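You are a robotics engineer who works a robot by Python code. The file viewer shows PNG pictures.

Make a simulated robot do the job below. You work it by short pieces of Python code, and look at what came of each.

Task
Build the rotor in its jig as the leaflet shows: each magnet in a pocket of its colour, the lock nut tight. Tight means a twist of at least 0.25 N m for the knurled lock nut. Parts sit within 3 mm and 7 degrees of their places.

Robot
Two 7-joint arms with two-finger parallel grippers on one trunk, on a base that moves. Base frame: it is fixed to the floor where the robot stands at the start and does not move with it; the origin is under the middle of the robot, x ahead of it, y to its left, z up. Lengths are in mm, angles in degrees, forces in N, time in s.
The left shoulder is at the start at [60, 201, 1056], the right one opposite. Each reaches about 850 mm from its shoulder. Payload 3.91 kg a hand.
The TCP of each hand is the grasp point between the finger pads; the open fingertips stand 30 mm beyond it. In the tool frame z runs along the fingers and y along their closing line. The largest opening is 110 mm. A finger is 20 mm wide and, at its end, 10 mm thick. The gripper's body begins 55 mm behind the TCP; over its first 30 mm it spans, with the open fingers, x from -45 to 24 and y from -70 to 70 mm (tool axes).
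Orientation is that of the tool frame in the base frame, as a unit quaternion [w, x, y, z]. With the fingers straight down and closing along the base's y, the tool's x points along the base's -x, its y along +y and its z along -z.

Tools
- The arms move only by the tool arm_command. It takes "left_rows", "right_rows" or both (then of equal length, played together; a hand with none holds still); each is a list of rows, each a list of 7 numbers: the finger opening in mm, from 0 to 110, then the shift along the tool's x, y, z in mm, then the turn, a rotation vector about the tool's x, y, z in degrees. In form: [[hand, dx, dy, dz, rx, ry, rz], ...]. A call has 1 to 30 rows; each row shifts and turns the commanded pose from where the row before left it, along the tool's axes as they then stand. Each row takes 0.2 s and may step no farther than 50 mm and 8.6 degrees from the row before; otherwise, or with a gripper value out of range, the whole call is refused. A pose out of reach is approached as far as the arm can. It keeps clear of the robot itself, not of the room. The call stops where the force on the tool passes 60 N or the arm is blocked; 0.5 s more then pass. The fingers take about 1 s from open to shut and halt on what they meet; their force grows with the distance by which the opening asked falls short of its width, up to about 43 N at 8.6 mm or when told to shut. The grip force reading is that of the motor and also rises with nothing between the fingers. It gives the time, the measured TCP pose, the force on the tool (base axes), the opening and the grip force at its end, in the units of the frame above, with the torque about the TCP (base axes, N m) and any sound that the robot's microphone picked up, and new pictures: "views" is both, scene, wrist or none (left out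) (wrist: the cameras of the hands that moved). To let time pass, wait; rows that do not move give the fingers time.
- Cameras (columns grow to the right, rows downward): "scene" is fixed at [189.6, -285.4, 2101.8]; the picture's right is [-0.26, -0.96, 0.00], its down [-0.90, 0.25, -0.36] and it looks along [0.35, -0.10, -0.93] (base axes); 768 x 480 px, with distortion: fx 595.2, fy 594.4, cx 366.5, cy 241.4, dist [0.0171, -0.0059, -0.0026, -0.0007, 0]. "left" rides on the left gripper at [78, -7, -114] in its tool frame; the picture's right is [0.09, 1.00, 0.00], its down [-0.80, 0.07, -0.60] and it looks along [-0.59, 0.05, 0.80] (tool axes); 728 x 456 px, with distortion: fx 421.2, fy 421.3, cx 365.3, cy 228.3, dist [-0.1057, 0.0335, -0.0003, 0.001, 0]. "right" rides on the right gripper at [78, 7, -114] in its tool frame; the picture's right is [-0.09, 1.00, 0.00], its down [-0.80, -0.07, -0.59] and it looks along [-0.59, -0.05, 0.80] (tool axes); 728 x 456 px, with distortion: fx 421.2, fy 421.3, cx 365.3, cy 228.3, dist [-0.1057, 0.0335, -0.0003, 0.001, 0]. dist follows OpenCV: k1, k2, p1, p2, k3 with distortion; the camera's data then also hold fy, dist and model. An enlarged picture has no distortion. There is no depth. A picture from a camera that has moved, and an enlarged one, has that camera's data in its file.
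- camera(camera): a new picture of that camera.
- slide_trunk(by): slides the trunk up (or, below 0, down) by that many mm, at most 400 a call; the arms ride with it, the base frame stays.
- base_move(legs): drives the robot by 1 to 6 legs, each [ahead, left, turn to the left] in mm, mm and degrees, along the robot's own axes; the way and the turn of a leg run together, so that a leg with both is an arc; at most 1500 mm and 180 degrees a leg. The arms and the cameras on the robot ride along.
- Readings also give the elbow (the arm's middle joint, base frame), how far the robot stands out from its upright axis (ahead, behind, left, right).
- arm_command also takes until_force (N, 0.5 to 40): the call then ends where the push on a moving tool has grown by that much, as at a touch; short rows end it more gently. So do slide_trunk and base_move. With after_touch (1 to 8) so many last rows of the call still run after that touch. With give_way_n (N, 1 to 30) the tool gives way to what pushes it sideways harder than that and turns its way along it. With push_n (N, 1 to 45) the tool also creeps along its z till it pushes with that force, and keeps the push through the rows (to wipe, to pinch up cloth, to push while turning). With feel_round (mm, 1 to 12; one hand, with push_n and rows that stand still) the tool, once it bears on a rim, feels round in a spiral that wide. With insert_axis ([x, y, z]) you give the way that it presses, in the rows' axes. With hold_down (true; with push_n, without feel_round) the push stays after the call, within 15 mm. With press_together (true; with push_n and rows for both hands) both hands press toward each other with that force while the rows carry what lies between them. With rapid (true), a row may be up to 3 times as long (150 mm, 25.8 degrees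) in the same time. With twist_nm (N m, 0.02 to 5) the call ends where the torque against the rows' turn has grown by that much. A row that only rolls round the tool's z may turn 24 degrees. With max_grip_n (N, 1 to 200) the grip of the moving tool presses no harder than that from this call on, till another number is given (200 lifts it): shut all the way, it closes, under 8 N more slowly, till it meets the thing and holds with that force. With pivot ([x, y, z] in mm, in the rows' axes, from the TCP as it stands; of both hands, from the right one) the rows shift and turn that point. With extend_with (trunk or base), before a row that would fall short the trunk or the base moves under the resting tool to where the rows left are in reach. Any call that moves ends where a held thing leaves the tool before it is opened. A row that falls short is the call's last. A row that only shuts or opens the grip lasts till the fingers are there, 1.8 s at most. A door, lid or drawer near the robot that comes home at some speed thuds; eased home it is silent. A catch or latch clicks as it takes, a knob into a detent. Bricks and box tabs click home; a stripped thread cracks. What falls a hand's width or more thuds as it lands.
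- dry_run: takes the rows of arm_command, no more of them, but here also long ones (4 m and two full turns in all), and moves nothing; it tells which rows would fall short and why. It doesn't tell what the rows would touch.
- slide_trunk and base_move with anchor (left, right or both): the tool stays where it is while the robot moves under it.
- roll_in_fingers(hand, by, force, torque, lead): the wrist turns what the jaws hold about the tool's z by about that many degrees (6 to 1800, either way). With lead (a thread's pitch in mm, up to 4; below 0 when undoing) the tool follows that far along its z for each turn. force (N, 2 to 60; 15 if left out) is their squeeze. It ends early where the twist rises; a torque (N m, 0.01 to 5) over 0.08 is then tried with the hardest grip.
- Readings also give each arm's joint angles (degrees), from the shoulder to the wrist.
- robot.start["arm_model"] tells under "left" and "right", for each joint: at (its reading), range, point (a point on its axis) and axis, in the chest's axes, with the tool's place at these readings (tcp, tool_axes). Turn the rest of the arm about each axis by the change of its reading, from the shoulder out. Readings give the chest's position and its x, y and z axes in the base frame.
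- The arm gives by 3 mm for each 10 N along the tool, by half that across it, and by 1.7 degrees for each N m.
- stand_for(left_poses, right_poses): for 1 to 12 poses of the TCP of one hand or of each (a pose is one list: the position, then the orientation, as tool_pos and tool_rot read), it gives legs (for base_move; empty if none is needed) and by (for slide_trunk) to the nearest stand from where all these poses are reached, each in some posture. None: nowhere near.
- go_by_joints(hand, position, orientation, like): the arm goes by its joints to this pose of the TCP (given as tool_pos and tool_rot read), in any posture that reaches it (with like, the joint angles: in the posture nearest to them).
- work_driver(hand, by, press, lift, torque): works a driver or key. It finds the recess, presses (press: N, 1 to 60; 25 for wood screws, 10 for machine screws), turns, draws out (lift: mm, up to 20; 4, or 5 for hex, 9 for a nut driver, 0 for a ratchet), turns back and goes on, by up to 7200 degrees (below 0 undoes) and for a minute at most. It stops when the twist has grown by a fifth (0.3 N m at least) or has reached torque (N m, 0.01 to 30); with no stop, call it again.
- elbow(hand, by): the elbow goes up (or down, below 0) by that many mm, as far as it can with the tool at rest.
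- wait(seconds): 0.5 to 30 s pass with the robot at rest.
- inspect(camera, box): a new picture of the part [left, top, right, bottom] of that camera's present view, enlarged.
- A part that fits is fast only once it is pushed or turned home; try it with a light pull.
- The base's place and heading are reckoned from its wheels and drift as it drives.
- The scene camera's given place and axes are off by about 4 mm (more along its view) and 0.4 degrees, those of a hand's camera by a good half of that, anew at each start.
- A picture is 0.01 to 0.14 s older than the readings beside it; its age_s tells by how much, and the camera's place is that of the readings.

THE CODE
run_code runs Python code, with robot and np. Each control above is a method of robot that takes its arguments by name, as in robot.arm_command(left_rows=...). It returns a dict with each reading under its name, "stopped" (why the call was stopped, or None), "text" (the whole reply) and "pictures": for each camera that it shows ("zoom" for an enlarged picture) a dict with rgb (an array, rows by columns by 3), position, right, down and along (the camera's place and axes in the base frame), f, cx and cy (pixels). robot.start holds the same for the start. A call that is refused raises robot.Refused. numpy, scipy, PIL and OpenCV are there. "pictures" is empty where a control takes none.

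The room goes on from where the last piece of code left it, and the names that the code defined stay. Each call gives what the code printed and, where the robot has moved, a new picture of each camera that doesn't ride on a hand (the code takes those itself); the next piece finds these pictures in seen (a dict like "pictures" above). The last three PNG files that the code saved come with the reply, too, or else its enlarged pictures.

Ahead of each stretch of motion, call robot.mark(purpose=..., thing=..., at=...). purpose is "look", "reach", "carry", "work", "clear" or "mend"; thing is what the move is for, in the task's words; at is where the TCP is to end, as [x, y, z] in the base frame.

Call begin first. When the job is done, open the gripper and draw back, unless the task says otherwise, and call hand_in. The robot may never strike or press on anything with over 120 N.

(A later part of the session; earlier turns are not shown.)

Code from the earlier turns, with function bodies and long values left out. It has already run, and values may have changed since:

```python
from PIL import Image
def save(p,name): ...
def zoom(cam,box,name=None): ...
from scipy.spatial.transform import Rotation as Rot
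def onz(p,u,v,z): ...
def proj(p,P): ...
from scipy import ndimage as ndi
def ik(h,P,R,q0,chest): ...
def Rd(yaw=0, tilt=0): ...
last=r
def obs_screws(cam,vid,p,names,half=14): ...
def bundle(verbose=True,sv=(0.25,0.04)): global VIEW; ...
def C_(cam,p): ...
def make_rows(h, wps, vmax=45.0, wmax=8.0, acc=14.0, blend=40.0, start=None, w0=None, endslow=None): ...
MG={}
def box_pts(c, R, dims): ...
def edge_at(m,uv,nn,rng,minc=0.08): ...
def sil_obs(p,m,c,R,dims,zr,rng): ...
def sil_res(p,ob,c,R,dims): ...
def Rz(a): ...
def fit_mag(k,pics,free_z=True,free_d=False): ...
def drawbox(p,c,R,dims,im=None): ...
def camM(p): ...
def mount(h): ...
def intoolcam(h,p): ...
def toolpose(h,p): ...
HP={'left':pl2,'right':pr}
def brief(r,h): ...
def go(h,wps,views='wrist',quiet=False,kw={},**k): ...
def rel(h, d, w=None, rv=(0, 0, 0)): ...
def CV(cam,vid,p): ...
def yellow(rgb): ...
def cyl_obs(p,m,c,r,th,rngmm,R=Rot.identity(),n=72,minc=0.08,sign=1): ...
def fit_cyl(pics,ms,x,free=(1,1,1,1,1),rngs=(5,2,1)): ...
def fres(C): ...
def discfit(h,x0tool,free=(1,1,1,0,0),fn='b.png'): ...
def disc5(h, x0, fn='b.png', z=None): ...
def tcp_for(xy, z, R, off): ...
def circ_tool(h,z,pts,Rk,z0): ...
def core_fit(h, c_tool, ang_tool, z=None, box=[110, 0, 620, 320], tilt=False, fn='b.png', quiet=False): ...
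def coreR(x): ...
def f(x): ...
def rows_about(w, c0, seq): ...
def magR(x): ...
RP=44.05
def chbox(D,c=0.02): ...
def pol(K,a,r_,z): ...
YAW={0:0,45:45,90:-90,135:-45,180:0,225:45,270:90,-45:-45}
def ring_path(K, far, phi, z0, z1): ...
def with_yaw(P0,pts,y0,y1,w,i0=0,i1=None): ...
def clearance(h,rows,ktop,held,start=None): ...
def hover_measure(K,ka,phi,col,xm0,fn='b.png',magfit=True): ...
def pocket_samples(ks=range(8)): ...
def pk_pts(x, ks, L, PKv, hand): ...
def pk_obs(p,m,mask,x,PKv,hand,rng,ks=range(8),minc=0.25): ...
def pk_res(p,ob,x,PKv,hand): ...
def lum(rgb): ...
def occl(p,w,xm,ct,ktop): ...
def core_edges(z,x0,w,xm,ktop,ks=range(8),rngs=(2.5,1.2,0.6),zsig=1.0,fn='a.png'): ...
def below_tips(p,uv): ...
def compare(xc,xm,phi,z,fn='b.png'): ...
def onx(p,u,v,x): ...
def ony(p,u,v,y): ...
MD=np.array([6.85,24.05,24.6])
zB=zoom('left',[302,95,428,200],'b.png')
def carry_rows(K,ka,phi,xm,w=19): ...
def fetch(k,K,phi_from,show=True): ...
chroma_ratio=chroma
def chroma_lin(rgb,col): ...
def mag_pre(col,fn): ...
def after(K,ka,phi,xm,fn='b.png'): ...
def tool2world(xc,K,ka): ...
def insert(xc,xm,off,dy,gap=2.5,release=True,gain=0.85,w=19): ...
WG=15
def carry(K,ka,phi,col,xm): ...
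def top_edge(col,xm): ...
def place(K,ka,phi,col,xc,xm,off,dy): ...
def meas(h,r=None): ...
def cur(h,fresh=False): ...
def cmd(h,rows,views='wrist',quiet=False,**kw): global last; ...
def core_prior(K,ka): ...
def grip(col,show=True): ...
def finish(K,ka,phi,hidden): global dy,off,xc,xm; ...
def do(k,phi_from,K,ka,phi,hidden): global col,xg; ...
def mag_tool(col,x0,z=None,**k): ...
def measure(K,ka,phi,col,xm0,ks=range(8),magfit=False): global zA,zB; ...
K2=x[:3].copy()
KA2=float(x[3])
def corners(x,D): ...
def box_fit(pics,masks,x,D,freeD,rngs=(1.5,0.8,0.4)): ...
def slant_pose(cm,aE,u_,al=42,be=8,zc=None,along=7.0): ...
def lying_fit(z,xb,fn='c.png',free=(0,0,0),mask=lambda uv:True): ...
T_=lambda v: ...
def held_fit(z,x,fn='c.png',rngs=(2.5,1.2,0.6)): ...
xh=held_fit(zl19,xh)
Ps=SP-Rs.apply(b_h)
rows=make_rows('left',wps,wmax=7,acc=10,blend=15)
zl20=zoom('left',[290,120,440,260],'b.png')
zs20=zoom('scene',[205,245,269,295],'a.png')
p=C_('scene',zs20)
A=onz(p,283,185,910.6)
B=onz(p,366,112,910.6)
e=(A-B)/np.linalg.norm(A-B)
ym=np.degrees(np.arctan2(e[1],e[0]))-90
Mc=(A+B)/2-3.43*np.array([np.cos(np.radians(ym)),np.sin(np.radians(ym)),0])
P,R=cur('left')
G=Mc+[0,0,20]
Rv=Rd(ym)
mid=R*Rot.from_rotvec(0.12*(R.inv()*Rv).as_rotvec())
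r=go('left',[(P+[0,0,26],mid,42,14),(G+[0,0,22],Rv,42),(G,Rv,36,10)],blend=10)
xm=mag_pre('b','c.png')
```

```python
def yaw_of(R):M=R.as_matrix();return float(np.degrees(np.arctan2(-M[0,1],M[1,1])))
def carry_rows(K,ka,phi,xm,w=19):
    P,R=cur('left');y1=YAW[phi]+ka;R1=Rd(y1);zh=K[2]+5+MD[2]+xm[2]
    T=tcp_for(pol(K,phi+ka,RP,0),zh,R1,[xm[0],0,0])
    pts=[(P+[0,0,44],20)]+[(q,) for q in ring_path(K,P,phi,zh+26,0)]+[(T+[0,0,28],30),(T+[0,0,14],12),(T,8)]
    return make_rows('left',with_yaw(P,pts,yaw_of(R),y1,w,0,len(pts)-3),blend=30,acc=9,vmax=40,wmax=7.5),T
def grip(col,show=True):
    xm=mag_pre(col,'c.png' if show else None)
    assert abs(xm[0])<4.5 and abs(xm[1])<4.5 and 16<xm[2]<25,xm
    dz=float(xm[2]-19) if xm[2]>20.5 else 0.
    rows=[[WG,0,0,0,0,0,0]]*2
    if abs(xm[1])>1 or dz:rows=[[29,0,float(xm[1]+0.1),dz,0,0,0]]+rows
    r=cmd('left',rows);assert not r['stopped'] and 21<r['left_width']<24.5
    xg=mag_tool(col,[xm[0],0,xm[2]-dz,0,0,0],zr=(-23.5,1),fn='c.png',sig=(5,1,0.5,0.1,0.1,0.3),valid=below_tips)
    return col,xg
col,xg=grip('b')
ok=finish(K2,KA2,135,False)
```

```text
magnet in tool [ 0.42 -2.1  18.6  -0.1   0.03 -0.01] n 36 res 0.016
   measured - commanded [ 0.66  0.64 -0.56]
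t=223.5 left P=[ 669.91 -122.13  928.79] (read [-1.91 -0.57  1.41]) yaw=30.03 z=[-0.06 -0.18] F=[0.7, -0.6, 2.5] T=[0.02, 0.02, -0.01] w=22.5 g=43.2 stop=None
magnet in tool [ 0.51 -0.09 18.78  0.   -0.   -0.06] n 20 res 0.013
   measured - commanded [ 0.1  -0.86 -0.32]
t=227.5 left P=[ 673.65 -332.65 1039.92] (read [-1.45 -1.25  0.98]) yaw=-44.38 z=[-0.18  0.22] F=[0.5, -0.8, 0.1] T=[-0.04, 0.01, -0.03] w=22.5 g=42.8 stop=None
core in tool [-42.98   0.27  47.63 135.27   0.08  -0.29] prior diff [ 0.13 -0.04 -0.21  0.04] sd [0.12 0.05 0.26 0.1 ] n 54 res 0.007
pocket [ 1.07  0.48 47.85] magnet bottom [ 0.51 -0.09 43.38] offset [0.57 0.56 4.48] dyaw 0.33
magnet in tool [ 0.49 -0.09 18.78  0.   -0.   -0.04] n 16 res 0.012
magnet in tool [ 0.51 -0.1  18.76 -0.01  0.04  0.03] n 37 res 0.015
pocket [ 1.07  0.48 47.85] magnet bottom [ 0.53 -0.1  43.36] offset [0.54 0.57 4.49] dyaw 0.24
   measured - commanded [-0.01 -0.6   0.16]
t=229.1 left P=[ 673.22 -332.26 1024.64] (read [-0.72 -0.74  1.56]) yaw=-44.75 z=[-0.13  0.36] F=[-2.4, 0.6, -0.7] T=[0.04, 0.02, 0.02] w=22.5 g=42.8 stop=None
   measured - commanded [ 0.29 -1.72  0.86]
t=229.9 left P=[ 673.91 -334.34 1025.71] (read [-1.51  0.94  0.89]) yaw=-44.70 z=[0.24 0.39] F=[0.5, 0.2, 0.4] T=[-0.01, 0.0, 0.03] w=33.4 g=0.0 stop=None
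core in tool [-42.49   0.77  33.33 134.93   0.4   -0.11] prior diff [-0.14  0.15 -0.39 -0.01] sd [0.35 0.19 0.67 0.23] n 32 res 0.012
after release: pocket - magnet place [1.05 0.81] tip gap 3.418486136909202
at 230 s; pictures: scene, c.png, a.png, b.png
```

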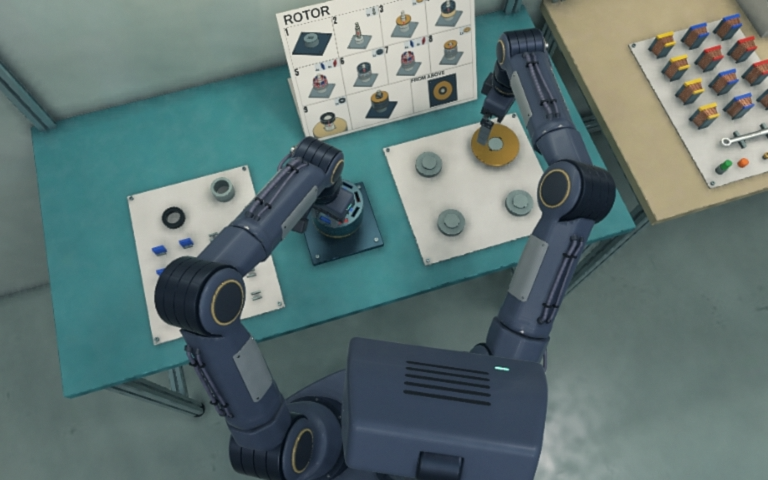

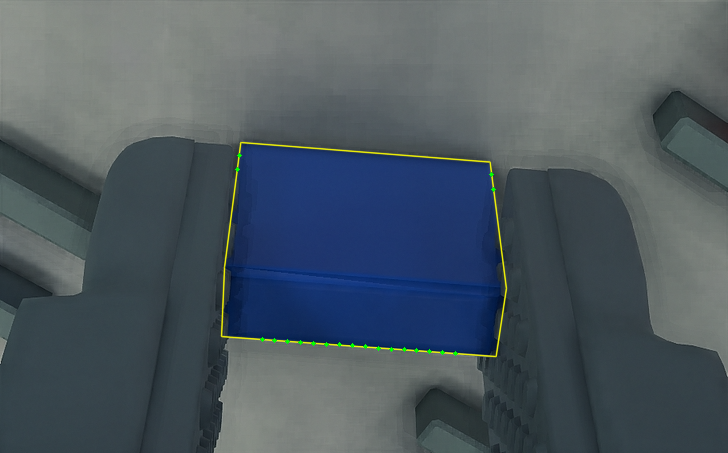

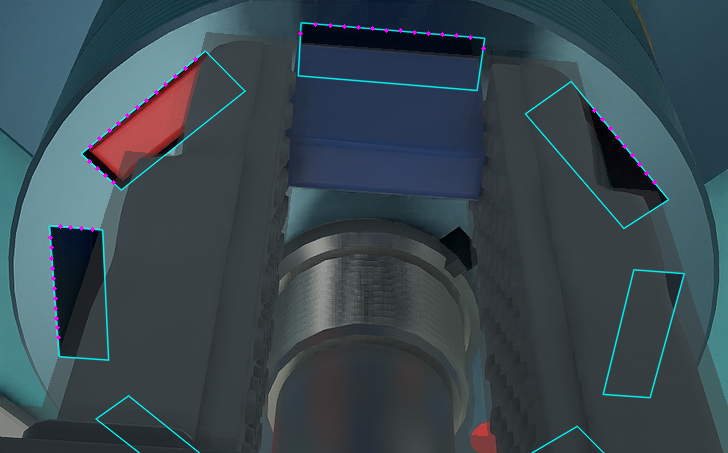

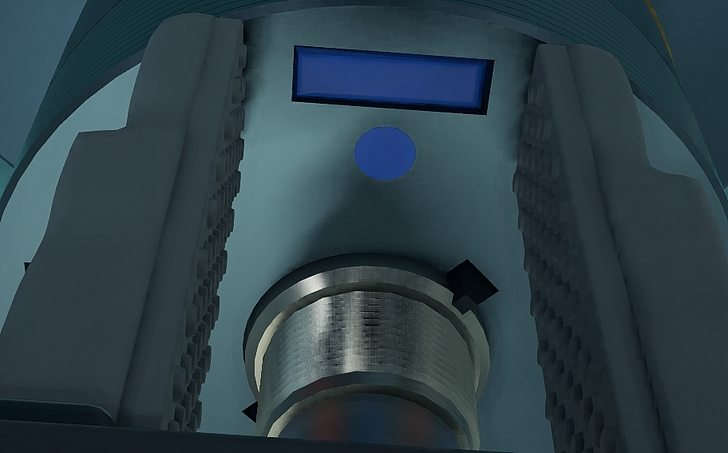

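```python
def mag_pre(col,fn):
    z=zoom('left',[290,105,440,218]);p=C_('left',intoolcam('left',z));m=chroma_ratio(z['rgb'],col);lab,n=ndi.label(ndi.binary_opening(m>0.47,iterations=2))
    c=proj(p,[0,0,24])[0];best=min(range(1,n+1),key=lambda i:np.linalg.norm(np.array(ndi.center_of_mass(lab==i))[::-1]-c)+(1e4 if (lab==i).sum()<8000 else 0))
    i,j=ndi.center_of_mass(lab==best);X=onz(p,j,i,24.2)
    return mag_tool(col,[X[0]-1.5,X[1],19,0,0,0],z=z,zr=(-15,1),fn=fn,sig=(5,5,1.5,0.3,0.3,0.5),rngs=(3,3,1.2,0.6))
def fetch(k,K,phi_from,show=True):
    col='b' if k<8 else 'r';G=MG[k]+[0,0,18.7];P,R=cur('left')
    robot.mark(purpose='reach',thing=('blue' if col=='b' else 'red')+' magnet',at=[float(round(a)) for a in G])
    pts=[(P+[0,0,18],25)]+[(q,) for q in ring_path(K,G,phi_from,P[2]+20,0)[::-1]]+[(G+[0,0,45],),(G,13)]
    rows=make_rows('left',with_yaw(P,pts,yaw_of(R),1.35,34,0,len(pts)-2),blend=22)
    cl=clearance('left',rows[1:],K[2],False,start=(P+R.apply(rows[0][1:4]),R*Rot.from_rotvec(np.radians(rows[0][4:]))));assert cl[0]>6 and cl[1]>3,cl
    r=cmd('left',rows);assert not r['stopped']
    return grip(col,show)
ok=do(13,135,K2,KA2,90,False)
```

```text
measured - commanded [ 0.16  1.24 -1.05]
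t=233.3 left P=[585.83 -37.11 928.39] (read [-0.63  0.31 -0.09]) yaw=1.32 z=[0.21 0.05] F=[-0.1, -0.3, -0.3] T=[0.03, -0.06, -0.03] w=33.4 g=0.0 stop=None
magnet in tool [ 0.54 -1.47 17.21  0.01  0.04 -0.02] n 36 res 0.018
   measured - commanded [ 0.59  1.81 -0.82]
t=234.1 left P=[587.17 -37.64 927.92] (read [-2.27  0.64  0.58]) yaw=1.36 z=[0.08 0.11] F=[-0.1, -1.1, 0.4] T=[-0.02, 0.0, 0.0] w=23.0 g=34.4 stop=None
magnet in tool [ 0.48 -0.18 17.3  -0.   -0.    0.09] n 18 res 0.008
Traceback (most recent call last):
  File "code125", line 15, in <module>
    ok=do(13,135,K2,KA2,90,False)
  File "code96", line 50, in do
    col,xg=fetch(k,K,phi_from,show=False);return finish(K,ka,phi,hidden)
                                                 ~~~~~~^^^^^^^^^^^^^^^^^
  File "code96", line 41, in finish
    carry(K,ka,phi,col,xg)
    ~~~~~^^^^^^^^^^^^^^^^^
  File "code93", line 11, in carry
    rows,T=carry_rows(K,ka,phi,xm,WG);cl=clearance('left',rows,K[2],True);assert cl[0]>6 and cl[1]>1.,cl
                                                                                 ^^^^^^^^^^^^^^^^^^^^
AssertionError: [18.6  0. ]
at 234 s; pictures: scene, c.png
```

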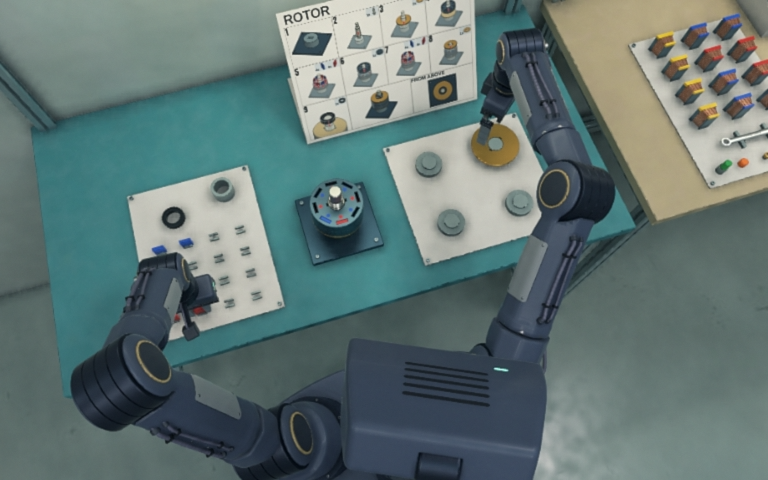

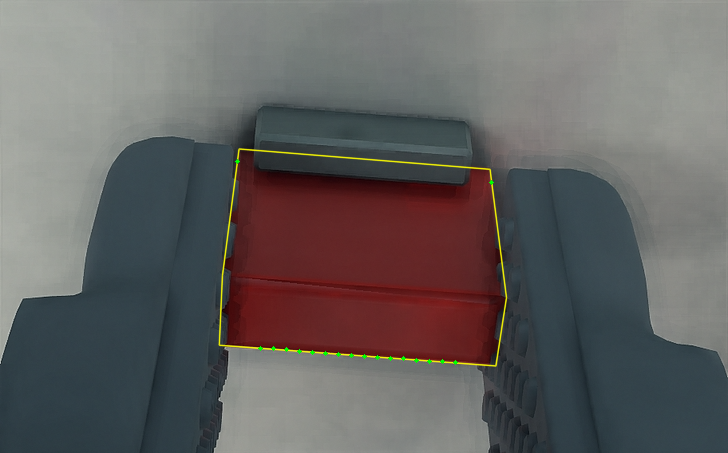

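```python
def carry(K,ka,phi,col,xm):
    rows,T=carry_rows(K,ka,phi,xm,WG);cl=clearance('left',rows,K[2]-(47-xm[2]-MD[2]),True);assert cl[0]>6 and cl[1]>3.,cl
    robot.mark(purpose='carry',thing=('blue' if col=='b' else 'red')+' magnet',at=[float(round(a)) for a in T-[0,0,15]])
    r=cmd('left',rows);assert not r['stopped']
xg=mag_tool('r',[0.48,0,17.3,0,0,0],zr=(-23.5,1),fn='c.png',sig=(5,1,0.5,0.1,0.1,0.3),valid=below_tips);col='r'
ok=finish(K2,KA2,90,False)
```

```text
magnet in tool [ 0.45 -0.18 17.36 -0.   -0.    0.09] n 18 res 0.009
   measured - commanded [-1.44 -0.04 -0.03]
t=238.8 left P=[ 702.9  -319.47 1038.38] (read [-1.6   0.07  1.82]) yaw=-89.81 z=[ 0.07 -0.05] F=[0.0, -0.5, -0.1] T=[0.02, -0.01, 0.02] w=23.0 g=34.5 stop=None
core in tool [-43.34   0.71  46.64  89.83   0.11   0.03] prior diff [ 0.2  -0.76 -0.32 -0.01] sd [0.13 0.05 0.3  0.13] n 50 res 0.005
pocket [ 0.71  0.58 46.62] magnet bottom [ 0.45 -0.17 41.96] offset [0.27 0.76 4.66] dyaw -0.26
magnet in tool [ 0.41 -0.18 17.36  0.   -0.   -0.01] n 16 res 0.008
magnet in tool [ 0.45 -0.14 17.32  0.03  0.09 -0.09] n 35 res 0.014
pocket [ 0.71  0.58 46.62] magnet bottom [ 0.48 -0.16 41.92] offset [0.23 0.74 4.7 ] dyaw -0.08
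t=240.4 left P=[ 704.27 -320.17 1033.02] (read [-0.77  0.57  0.88]) yaw=-89.70 z=[ 0.14 -0.  ] F=[-0.2, 2.0, -0.9] T=[0.03, -0.01, 0.0] w=23.0 g=34.4 stop=stopped in row 6 (left hand): the force on the tool changed by as much as was asked; the commanded pose now lies on the row's line, as far along as the tool got
   > stopped in row 6 (left hand): the force on the tool changed by as much as was asked; the commanded pose now lies on the row's line, as far along as the tool got
at 240 s; pictures: scene, c.png, a.png, b.png
```

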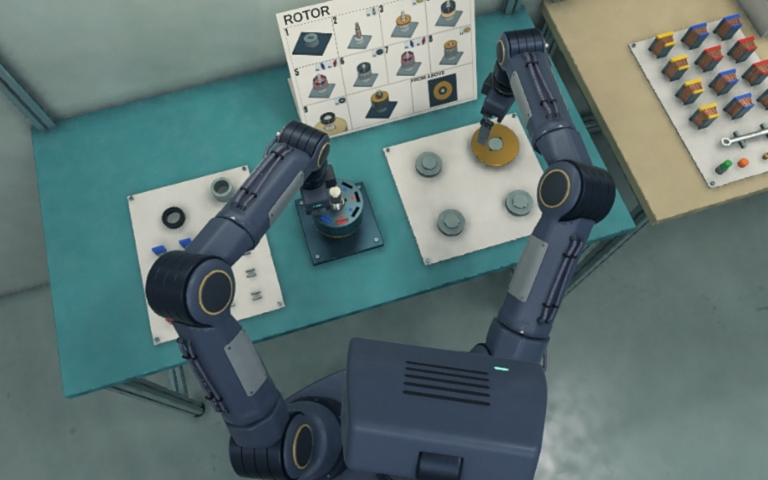

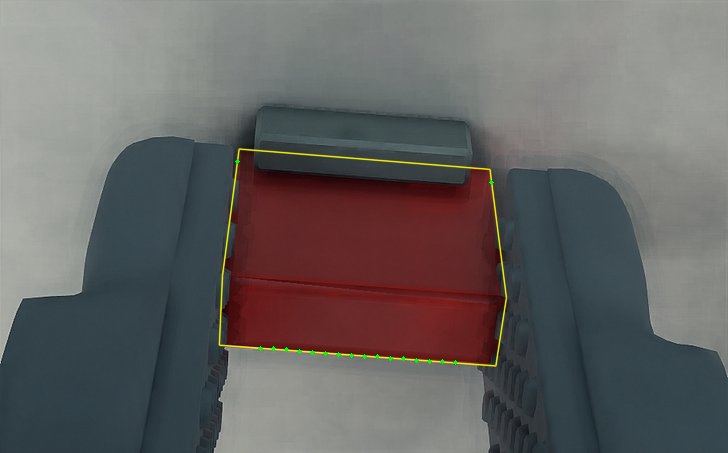

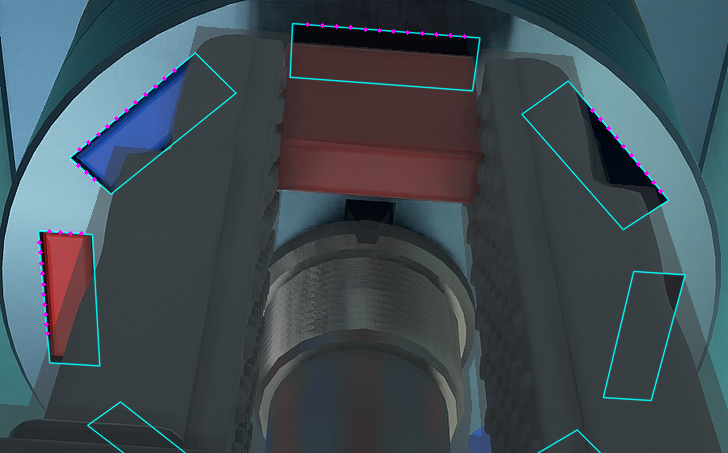

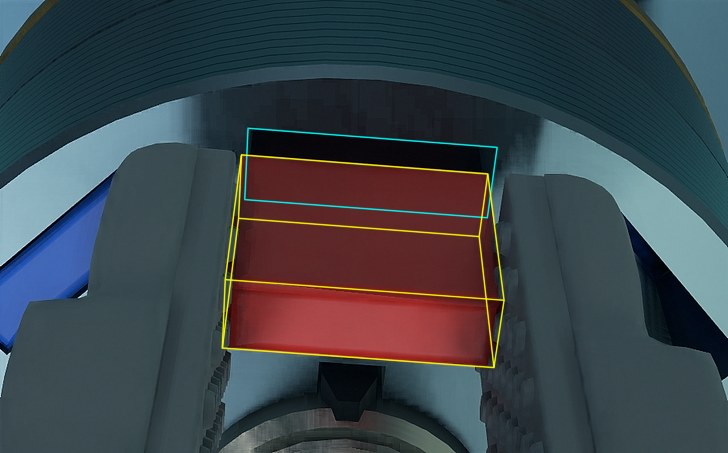

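```python
xc,xm,off,dy=measure(K2,KA2,90,col,xm)
x_=mag_tool(col,xm,z=zB,fn='c.png',valid=below_tips,sig=(3,1,0.3,0.2,2,0.3))
```

```text
core in tool [-43.38  -0.52  40.87  89.89   0.15  -0.06] prior diff [-0.22 -0.14 -0.19 -0.01] sd [0.17 0.07 0.33 0.13] n 36 res 0.004
pocket [ 0.67 -0.6  40.91] magnet bottom [ 0.48 -0.16 41.92] offset [ 0.19 -0.44 -1.  ] dyaw -0.01
magnet in tool [ 0.47 -0.15 17.29  0.05 -0.4  -0.28] n 35 res 0.02
at 240 s; pictures: a.png, b.png, c.png
```

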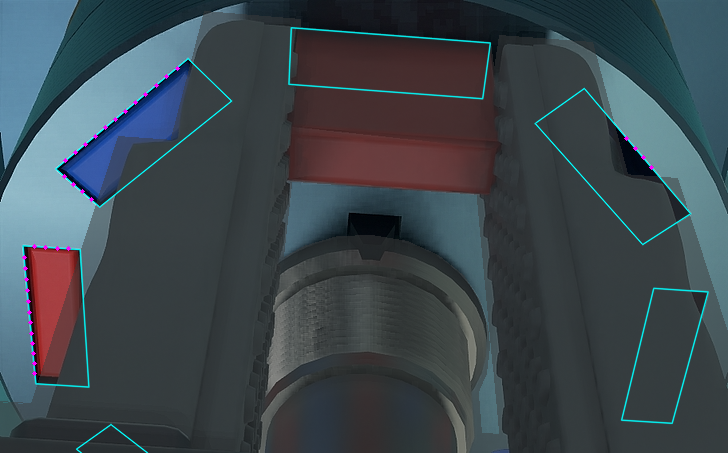

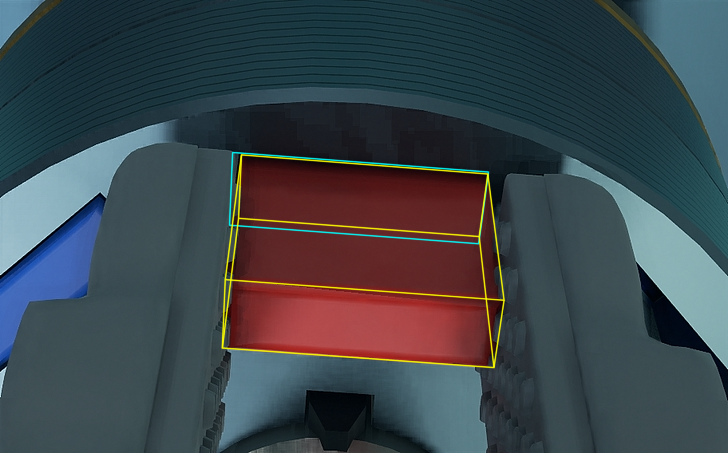

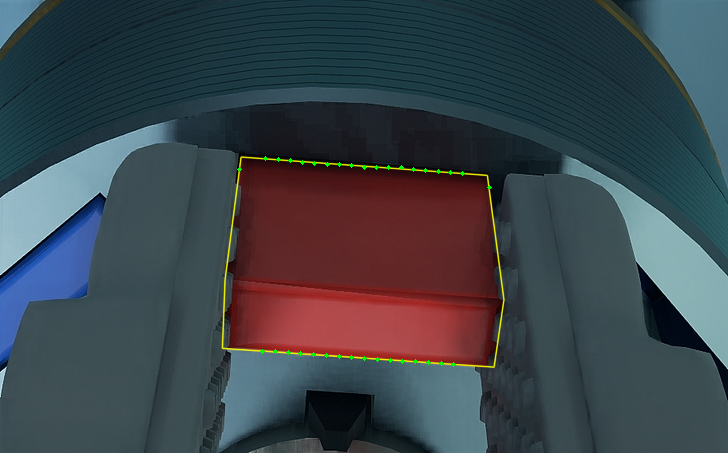

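```python
r=cmd('left',[[WG,0.35,-0.55,-0.3,0,0,0],[WG,0,0,2.5,0,0,0],[WG,0,0,3,0,0,0],[WG,0,0,3.2,0,0,0]],until_force=8)
if not r['stopped']:
    xc,xm,off,dy=measure(K2,KA2,90,col,xm)
    if off[2]<-6:
        robot.mark(purpose='clear',thing='red magnet',at=[704,-319,1025]);r=cmd('left',[[34,0,0,0,0,0,0]]);after(K2,KA2,90,xm)
```

```text
measured - commanded [ 0.41 -0.08 -0.24]
t=241.6 left P=[ 703.62 -319.92 1024.65] (read [0.28 0.62 0.35]) yaw=-89.69 z=[ 0.1  -0.03] F=[-0.5, 0.5, 1.0] T=[0.0, -0.02, -0.01] w=23.0 g=35.2 stop=None
core in tool [-43.32  -0.43  32.95  89.92   0.12   0.02] prior diff [ 0.06 -0.2   0.47  0.01] sd [0.22 0.09 0.38 0.14] n 32 res 0.006
pocket [ 0.73 -0.49 32.94] magnet bottom [ 0.48 -0.16 41.92] offset [ 0.24 -0.34 -8.98] dyaw 0.01
   measured - commanded [-0.25 -0.37 -0.42]
t=242.5 left P=[ 703.21 -320.27 1024.34] (read [0.19 0.67 0.36]) yaw=-89.71 z=[0.06 0.05] F=[-0.5, -0.2, 0.2] T=[-0.03, 0.0, 0.02] w=34.0 g=0.1 stop=None
core in tool [-43.     0.26  32.21  89.9    0.1   -0.09] prior diff [ 0.12  0.    0.11 -0.  ] sd [0.32 0.19 0.6  0.23] n 32 res 0.009
after release: pocket - magnet place [0.61 0.32] tip gap 2.28189203349762
at 243 s; pictures: scene, a.png, b.png
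```

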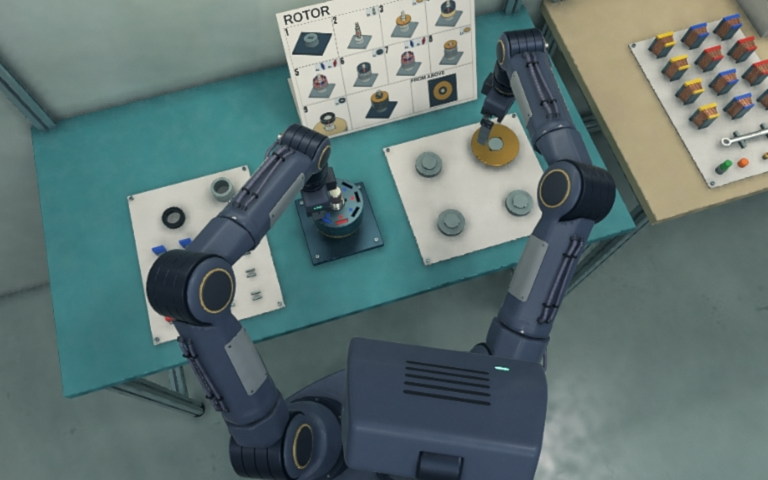

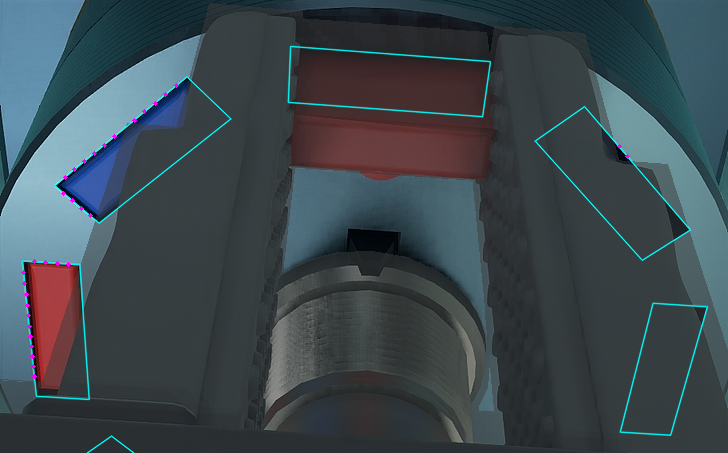

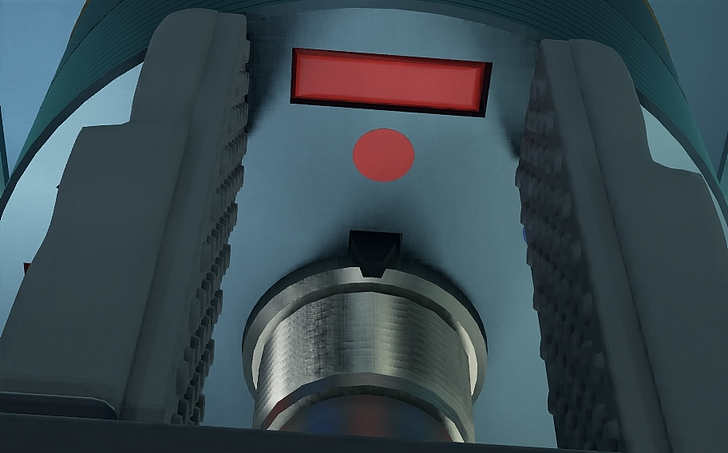

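```python
def place(K,ka,phi,col,xc,xm,off,dy):
    if np.hypot(*off[:2])>0.6:
        d=max(off[2]-2.8,0)
        r=cmd('left',[[WG,float(off[0]*0.5),float(off[1]*0.5),float(d*0.4),0,0,float(dy*0.7)],[WG,float(off[0]*0.3),float(off[1]*0.3),float(d*0.6),0,0,0]],quiet=True)
        xc,xm,off,dy=measure(K,ka,phi,col,xm)
    r=insert(xc,xm,off,dy*0.7,w=WG,gain=0.8)
    if r['stopped']:return False
    after(K,ka,phi,xm);return True
ok=do(1,90,K2,KA2,45,True)
```

```text
measured - commanded [-1.33  0.14  0.47]
t=247.0 left P=[740.57 -34.42 929.44] (read [-1.07  0.72  0.86]) yaw=1.35 z=[0.02 0.02] F=[0.1, 0.1, -0.3] T=[-0.03, -0.03, 0.0] w=34.0 g=0.0 stop=None
magnet in tool [-0.71 -0.06 20.04 -0.06  0.02  0.08] n 36 res 0.013
   measured - commanded [ 0.3  -0.97  1.44]
t=248.2 left P=[741.98 -35.35 930.4 ] (read [-1.58  0.45  1.2 ]) yaw=1.35 z=[-0.07 -0.04] F=[0.8, -0.3, 0.5] T=[-0.01, -0.01, 0.01] w=22.7 g=34.1 stop=None
magnet in tool [ 0.39 -0.14 20.13 -0.01 -0.    0.48] n 20 res 0.01
t=250.4 left P=[ 726.37 -178.02 1029.84] (read [ 0.83  1.02 -0.04]) yaw=23.00 z=[-0.09  0.07] F=[-0.4, -0.1, -0.9] T=[-0.01, -0.04, -0.01] w=14.8 g=0.0 stop=stopped in row 9 (left hand): the held thing left the tool; the commanded pose is now the measured one
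   > stopped in row 9 (left hand): the held thing left the tool; the commanded pose is now the measured one
Traceback (most recent call last):
  File "code129", line 10, in <module>
    ok=do(1,90,K2,KA2,45,True)
  File "code96", line 50, in do
    col,xg=fetch(k,K,phi_from,show=False);return finish(K,ka,phi,hidden)
                                                 ~~~~~~^^^^^^^^^^^^^^^^^
  File "code96", line 41, in finish
    carry(K,ka,phi,col,xg)
    ~~~~~^^^^^^^^^^^^^^^^^
  File "code126", line 5, in carry
    r=cmd('left',rows);assert not r['stopped']
                              ^^^^^^^^^^^^^^^^
AssertionError
at 250 s; pictures: scene, c.png
```

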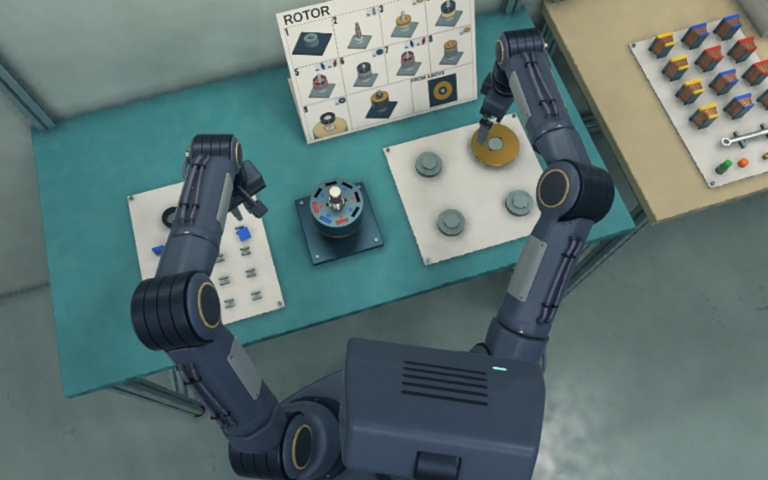

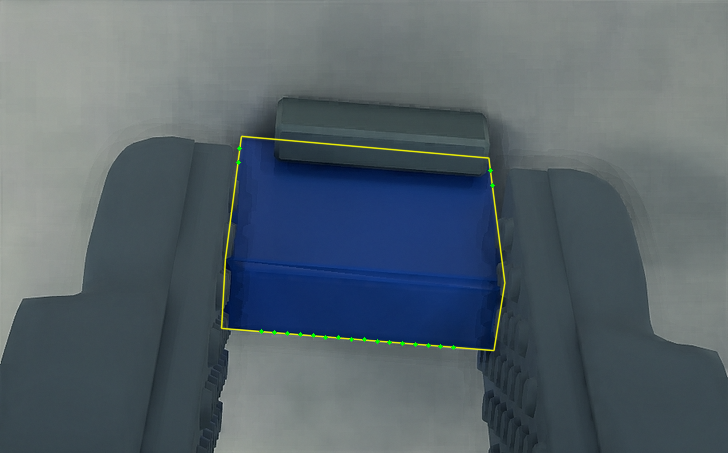

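```python
print(last['text'][-200:],last['left_joint angles'])
pl21=HP['left'];save(pl21,'a.png');zs21=zoom('scene',[222,218,262,243],'b.png');zs21b=zoom('scene',[190,190,300,320],'c.png')
```

```text
5.3, 1056.1]
chest axes: [[1.0, -0.0033, -0.0026], [0.0033, 1.0, -0.0002], [0.0026, 0.0002, 1.0]]
stopped in row 9 (left hand): the held thing left the tool; the commanded pose is now the measured one [-19.7, 31.8, -12.1, 83.5, -14.5, 69.2, 37.9]
at 250 s; pictures: a.png, b.png, c.png
```

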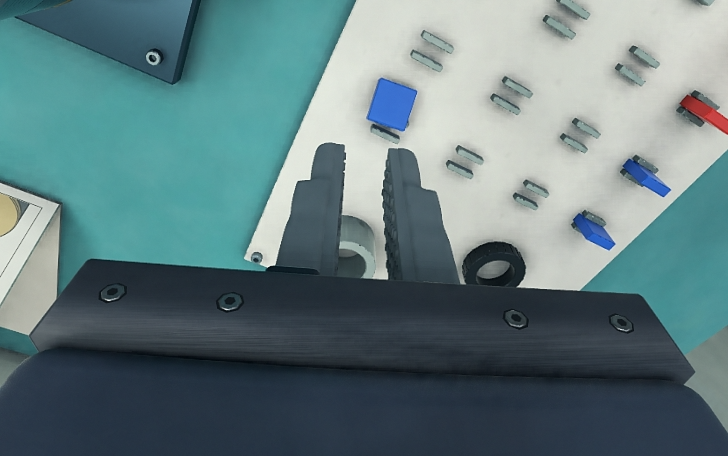

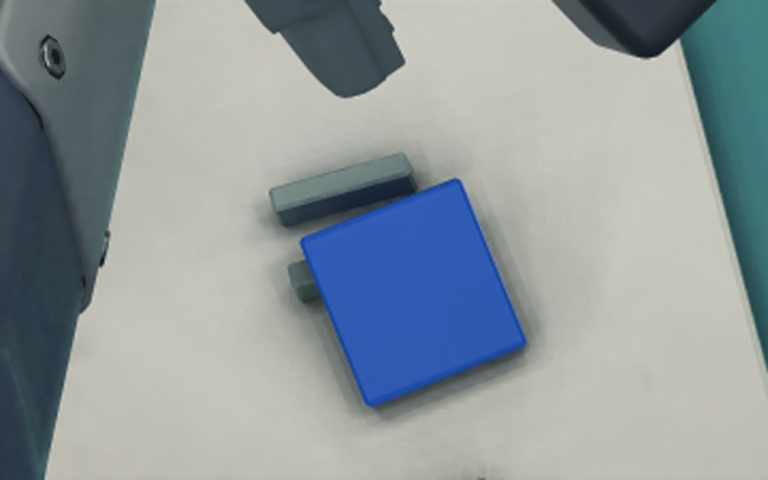

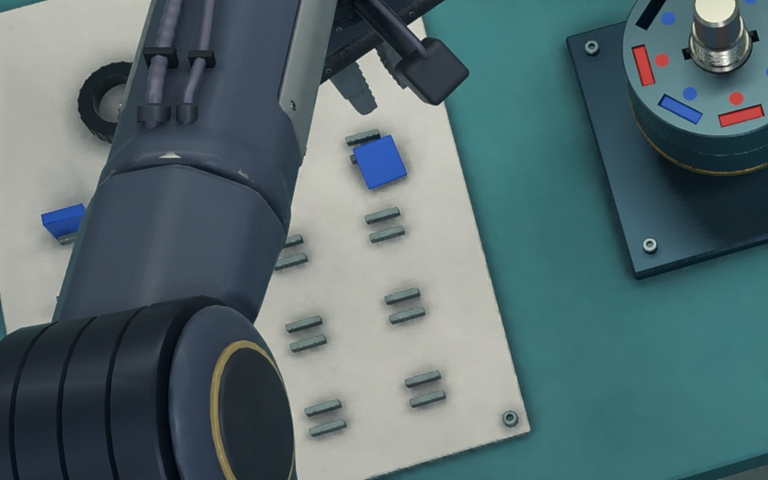

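```python
t=obs_screws('left',21,pl21,['jFL','mFR']);bundle(False,sv=(0.6,0.08));print(VIEW[('left',21)])
zl21=zoom('left',[335,65,455,145],'a.png')
a=C_('scene',zs21);b=CV('left',21,zl21)
Q=[onz(a,*uv,z_) for uv,z_ in [((300,241),898.7),((459,178),898.7),((527,343),891.8),((368,405),891.8)]];Q=np.array(Q);print(Q)
u_=(Q[0]+Q[1]-Q[2]-Q[3]);u_/=np.linalg.norm(u_);y_=Q[1]-Q[0];y_-=u_*(y_@u_);y_/=np.linalg.norm(y_);n_=np.cross(y_,u_)
if n_[2]<0:y_=-y_;n_=-n_
x0=np.r_[(Q[0]+Q[1])/2-3.43*n_,Rot.from_matrix(np.c_[n_,y_,u_]).as_rotvec()]
al=[lambda uv:True]*2
for D,fr in [([6.85,24.4,24.4],[0,1,1]),([6.85,24.05,24.8],[0,0,0]),([6.85,24.8,24.05],[0,0,0])]:
    res=box_fit([a,b],al,x0,np.array(D),np.array(fr),rngs=(2.5,1.5,0.8));print(res,Rot.from_rotvec(res[0][3:6]).as_matrix().T.round(3).tolist())
    if fr[1]:xb=res[0]
Image.fromarray(drawbox(b,xb[:3],Rot.from_rotvec(xb[3:6]),xb[6:])).save('b.png');Image.fromarray(drawbox(a,xb[:3],Rot.from_rotvec(xb[3:6]),xb[6:])).save('c.png')
```

```text
[-0.    0.23  1.08 -0.01  0.01  0.01]
[[ 739.86 -144.08  898.7 ]
 [ 743.29 -167.66  898.7 ]
 [ 719.01 -171.23  891.8 ]
 [ 715.8  -147.71  891.8 ]]
(array([ 742.13, -155.64,  895.97,   -1.96,   -0.12,   -2.27,    6.85,   24.04,   24.85]), np.float64(0.6912217968532566), [84, 84]) [[-0.14, -0.052, 0.989], [0.153, -0.988, -0.03], [0.978, 0.147, 0.146]]
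(array([ 742.2 , -155.54,  895.58,   -1.98,   -0.1 ,   -2.24,    6.85,   24.05,   24.8 ]), np.float64(0.7670071850537766), [84, 84]) [[-0.12, -0.068, 0.99], [0.157, -0.986, -0.048], [0.98, 0.15, 0.129]]
(array([ 741.68, -155.58,  896.68,   -1.95,   -0.04,   -2.19,    6.85,   24.8 ,   24.05]), np.float64(1.0454374169943301), [84, 64]) [[-0.103, -0.135, 0.985], [0.175, -0.978, -0.116], [0.979, 0.16, 0.124]]
at 250 s; pictures: a.png, b.png, c.png
```

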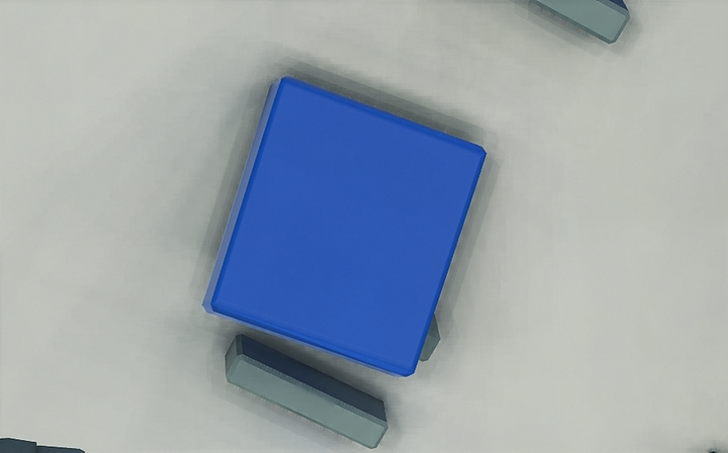

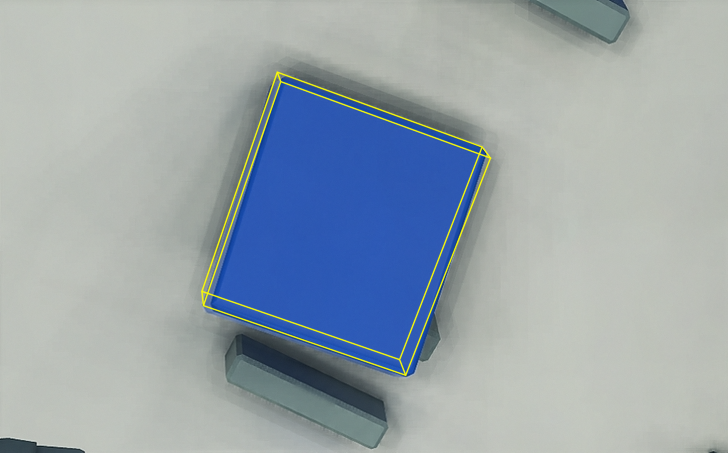

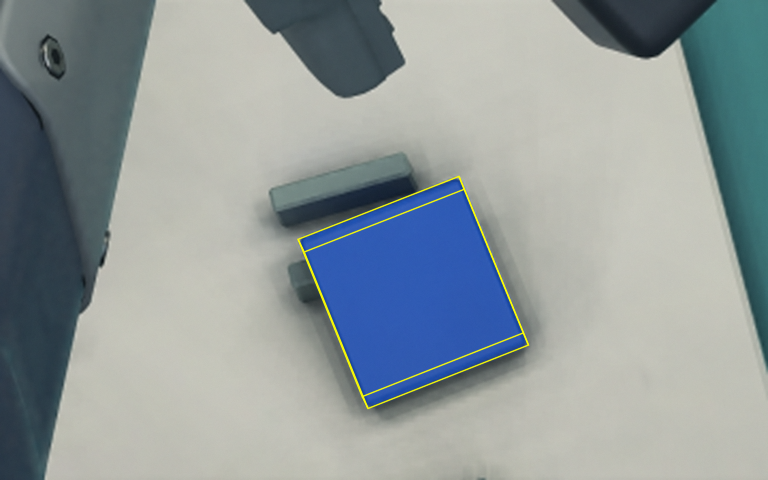

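```python
th=np.radians(17.5);Q=np.array([onz(a,*uv,z_) for uv,z_ in [((300,241),899.3),((459,178),899.3),((527,343),891.8),((368,405),891.8)]]);print([np.linalg.norm(Q[i]-Q[i-1]).round(2) for i in range(4)])
hd=(Q[0]+Q[1]-Q[2]-Q[3])*[1,1,0];hd/=np.linalg.norm(hd);yb=np.degrees(np.arctan2(hd[1],hd[0]));u_=hd*np.cos(th)+[0,0,np.sin(th)];n_=np.array([0,0,np.cos(th)])-hd*np.sin(th);y_=np.cross(u_,n_)
topc=(Q[0]+Q[1])/2-3.43*n_;xb=np.r_[topc,Rot.from_matrix(np.c_[n_,y_,u_]).as_rotvec(),6.85,24.05,24.8];print(yb,topc)
def slant2(topc,al=37):
    R=Rd(yb)*Rot.from_euler('y',al,degrees=True);cor=topc-7.5*u_;cor=cor+n_*((891.6+(topc[2]-896.03)-cor[2])/n_[2]);return cor-R.apply([-10,0,30]),R
Pg,Rg=slant2(topc);print(Pg,Rg.as_matrix())
rows=make_rows('left',[(Pg+[0,0,50],Rg,36),(Pg+[0,0,15],Rg,35,12)],blend=18)
print(len(rows),robot.dry_run(left_rows=rows+[[35,*Rg.inv().apply([0,0,-16]),0,0,0]])['text'])
print(ik('left',Pg,Rg,np.array(last['left_joint angles']),np.array(last['chest position'])))
```

```text
[np.float64(25.19), np.float64(23.81), np.float64(25.39), np.float64(23.75)]
8.408285115141707 [ 742.32 -155.79  896.03]
[ 745.88 -155.26  921.58] [[-0.79 -0.15 -0.6 ]
 [-0.12  0.99 -0.09]
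 [ 0.6  -0.   -0.8 ]]
11 every row is in reach
(array([ -4.94,  64.58, -11.85,  48.16,  -2.67, 104.31,  11.5 ]), np.float64(0.0021586872108483295))
at 250 s; pictures: scene
```

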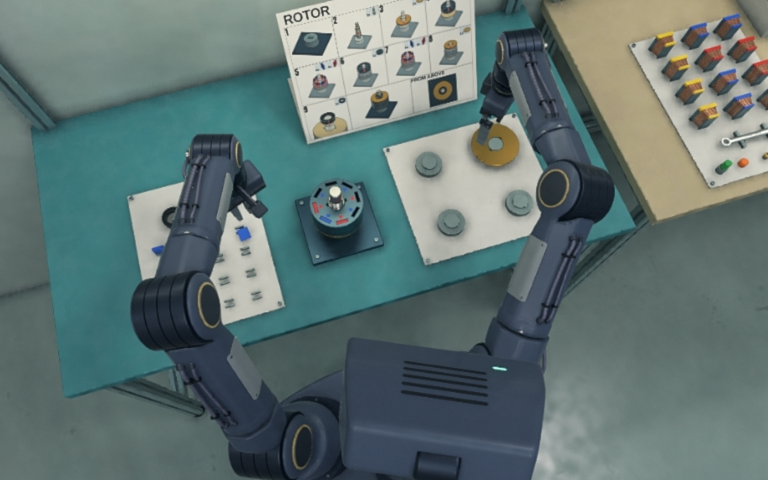

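```python
import inspect as _i
print(cur('left'))
print(len(rows), np.round(rows,1))
print(Pg, topc, yb)
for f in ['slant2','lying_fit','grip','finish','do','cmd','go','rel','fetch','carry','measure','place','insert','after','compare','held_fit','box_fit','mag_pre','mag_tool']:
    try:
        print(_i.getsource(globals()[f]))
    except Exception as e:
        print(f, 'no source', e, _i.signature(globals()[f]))
```

```text
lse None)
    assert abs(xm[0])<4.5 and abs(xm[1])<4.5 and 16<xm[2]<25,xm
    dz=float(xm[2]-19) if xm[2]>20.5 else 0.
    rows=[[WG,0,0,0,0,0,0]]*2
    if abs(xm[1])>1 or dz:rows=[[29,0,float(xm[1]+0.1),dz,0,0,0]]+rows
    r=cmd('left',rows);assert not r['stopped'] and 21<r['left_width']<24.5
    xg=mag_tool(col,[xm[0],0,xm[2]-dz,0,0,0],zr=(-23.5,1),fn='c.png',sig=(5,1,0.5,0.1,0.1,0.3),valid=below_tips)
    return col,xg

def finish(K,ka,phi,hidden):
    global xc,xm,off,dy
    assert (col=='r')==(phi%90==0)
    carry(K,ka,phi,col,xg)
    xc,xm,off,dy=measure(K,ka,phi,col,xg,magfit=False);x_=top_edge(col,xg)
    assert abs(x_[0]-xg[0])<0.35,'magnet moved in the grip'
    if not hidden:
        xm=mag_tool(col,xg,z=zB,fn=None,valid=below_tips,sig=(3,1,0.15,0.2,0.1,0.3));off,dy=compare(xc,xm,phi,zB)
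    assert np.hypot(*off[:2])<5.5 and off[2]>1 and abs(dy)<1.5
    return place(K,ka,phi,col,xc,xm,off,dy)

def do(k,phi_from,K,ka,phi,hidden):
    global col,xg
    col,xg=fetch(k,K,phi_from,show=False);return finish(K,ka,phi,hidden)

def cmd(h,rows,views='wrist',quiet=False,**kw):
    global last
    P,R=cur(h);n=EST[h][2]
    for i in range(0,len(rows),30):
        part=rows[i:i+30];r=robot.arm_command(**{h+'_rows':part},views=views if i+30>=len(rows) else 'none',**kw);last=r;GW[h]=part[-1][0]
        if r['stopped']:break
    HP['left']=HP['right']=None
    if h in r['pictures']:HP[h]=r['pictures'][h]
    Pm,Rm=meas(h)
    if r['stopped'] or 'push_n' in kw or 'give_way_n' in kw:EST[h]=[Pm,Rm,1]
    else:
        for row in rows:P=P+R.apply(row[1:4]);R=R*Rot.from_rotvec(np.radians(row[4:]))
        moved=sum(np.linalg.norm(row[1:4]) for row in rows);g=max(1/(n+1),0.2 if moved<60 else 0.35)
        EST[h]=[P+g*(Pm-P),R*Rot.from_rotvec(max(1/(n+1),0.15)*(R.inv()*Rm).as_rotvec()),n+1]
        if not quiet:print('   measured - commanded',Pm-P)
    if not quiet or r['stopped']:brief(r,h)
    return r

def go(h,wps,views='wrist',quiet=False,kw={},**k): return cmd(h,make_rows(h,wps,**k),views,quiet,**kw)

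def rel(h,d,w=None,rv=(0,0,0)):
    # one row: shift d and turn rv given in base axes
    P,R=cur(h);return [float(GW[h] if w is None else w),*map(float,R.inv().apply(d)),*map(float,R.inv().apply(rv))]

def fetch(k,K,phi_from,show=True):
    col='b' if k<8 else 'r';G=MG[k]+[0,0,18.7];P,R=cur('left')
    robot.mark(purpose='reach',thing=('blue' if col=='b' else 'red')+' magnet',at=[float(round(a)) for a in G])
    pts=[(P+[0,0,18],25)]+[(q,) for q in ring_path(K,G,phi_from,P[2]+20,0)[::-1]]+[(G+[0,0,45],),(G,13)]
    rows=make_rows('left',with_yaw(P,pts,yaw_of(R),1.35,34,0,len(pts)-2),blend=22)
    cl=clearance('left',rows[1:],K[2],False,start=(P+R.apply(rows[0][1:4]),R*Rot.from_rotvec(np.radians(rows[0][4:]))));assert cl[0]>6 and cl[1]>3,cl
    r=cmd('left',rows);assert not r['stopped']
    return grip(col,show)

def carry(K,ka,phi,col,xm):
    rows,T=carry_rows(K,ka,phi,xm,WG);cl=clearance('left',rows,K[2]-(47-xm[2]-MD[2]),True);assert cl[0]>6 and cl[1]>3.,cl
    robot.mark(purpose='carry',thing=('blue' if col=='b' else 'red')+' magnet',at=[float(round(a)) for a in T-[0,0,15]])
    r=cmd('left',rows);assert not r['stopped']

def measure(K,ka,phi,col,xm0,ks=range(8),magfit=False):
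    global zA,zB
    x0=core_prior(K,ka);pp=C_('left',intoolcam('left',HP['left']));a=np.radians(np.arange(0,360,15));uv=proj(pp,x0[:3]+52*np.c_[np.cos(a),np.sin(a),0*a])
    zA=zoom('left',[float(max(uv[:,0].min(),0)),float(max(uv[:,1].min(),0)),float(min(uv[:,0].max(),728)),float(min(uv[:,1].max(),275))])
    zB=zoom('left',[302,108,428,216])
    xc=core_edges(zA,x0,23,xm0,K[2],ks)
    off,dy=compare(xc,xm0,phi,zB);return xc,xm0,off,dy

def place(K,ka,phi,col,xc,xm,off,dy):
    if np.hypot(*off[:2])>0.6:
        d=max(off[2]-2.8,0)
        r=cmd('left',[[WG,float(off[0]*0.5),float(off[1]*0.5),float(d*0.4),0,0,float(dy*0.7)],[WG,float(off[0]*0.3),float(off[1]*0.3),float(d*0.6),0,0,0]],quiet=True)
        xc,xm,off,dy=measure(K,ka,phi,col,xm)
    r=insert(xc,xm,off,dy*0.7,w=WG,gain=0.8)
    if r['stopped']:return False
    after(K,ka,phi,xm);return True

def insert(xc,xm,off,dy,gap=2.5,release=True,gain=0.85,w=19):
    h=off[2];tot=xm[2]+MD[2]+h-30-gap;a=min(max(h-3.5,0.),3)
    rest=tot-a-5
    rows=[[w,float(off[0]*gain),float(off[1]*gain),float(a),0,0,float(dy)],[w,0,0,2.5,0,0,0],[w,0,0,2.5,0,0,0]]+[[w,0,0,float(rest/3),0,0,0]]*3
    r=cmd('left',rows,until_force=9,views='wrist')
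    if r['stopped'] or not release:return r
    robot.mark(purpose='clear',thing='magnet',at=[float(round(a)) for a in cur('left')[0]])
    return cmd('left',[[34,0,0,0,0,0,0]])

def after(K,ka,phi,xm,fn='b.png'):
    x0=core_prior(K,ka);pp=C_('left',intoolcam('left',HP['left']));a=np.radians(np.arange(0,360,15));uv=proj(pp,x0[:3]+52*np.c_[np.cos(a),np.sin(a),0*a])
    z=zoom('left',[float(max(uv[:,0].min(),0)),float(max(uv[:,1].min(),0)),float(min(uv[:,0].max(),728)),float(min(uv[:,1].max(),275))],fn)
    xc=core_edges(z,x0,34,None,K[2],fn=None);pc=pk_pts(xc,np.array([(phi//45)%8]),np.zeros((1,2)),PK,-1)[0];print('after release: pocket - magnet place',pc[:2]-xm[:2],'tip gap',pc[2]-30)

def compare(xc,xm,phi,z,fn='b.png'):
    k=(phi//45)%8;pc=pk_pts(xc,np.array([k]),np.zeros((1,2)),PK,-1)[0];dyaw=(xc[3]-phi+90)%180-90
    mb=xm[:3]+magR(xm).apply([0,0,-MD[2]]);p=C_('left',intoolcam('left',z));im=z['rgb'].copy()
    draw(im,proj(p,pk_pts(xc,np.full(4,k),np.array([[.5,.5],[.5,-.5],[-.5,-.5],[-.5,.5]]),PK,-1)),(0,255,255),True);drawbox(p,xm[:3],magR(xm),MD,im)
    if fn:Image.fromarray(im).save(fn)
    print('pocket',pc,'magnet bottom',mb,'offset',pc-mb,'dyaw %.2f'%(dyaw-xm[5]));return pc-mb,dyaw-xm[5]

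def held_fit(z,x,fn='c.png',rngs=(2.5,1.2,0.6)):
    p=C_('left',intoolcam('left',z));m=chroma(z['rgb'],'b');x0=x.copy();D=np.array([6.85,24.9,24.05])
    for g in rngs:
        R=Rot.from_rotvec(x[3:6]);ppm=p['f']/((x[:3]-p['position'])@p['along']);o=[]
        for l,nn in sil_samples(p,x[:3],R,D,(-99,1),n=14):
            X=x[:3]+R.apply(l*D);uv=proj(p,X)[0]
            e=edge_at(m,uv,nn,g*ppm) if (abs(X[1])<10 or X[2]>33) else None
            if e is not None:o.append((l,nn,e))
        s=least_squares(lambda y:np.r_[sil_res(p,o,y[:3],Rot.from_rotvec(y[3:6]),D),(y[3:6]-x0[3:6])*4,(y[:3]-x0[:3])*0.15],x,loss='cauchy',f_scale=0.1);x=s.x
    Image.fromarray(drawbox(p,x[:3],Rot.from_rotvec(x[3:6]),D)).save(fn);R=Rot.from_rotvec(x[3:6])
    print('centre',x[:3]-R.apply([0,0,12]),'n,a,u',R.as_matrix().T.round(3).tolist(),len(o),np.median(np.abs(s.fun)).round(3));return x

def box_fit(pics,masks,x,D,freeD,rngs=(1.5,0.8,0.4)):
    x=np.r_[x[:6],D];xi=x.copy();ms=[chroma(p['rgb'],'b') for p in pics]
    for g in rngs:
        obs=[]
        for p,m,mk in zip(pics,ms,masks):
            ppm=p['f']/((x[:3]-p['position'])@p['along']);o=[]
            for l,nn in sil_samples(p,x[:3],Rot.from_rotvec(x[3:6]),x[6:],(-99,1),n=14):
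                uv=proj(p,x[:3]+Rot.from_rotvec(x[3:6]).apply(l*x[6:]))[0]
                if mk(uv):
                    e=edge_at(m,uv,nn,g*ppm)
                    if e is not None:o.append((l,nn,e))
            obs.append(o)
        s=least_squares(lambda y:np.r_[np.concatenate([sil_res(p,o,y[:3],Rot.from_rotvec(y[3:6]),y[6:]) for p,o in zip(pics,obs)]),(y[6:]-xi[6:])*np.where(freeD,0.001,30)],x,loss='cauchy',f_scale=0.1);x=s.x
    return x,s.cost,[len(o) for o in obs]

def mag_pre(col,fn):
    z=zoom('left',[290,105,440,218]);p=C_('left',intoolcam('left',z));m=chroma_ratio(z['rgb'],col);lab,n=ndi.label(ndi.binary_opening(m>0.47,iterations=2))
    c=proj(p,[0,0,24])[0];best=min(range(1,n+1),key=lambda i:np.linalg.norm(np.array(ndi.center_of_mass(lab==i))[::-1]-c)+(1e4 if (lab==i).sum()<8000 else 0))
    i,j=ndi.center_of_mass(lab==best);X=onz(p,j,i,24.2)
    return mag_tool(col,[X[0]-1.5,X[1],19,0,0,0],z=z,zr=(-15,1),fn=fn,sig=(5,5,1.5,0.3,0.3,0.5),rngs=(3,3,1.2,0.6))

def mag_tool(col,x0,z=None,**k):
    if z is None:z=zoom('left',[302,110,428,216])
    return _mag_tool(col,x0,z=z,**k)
at 250 s; pictures: none, as the robot has not moved
```

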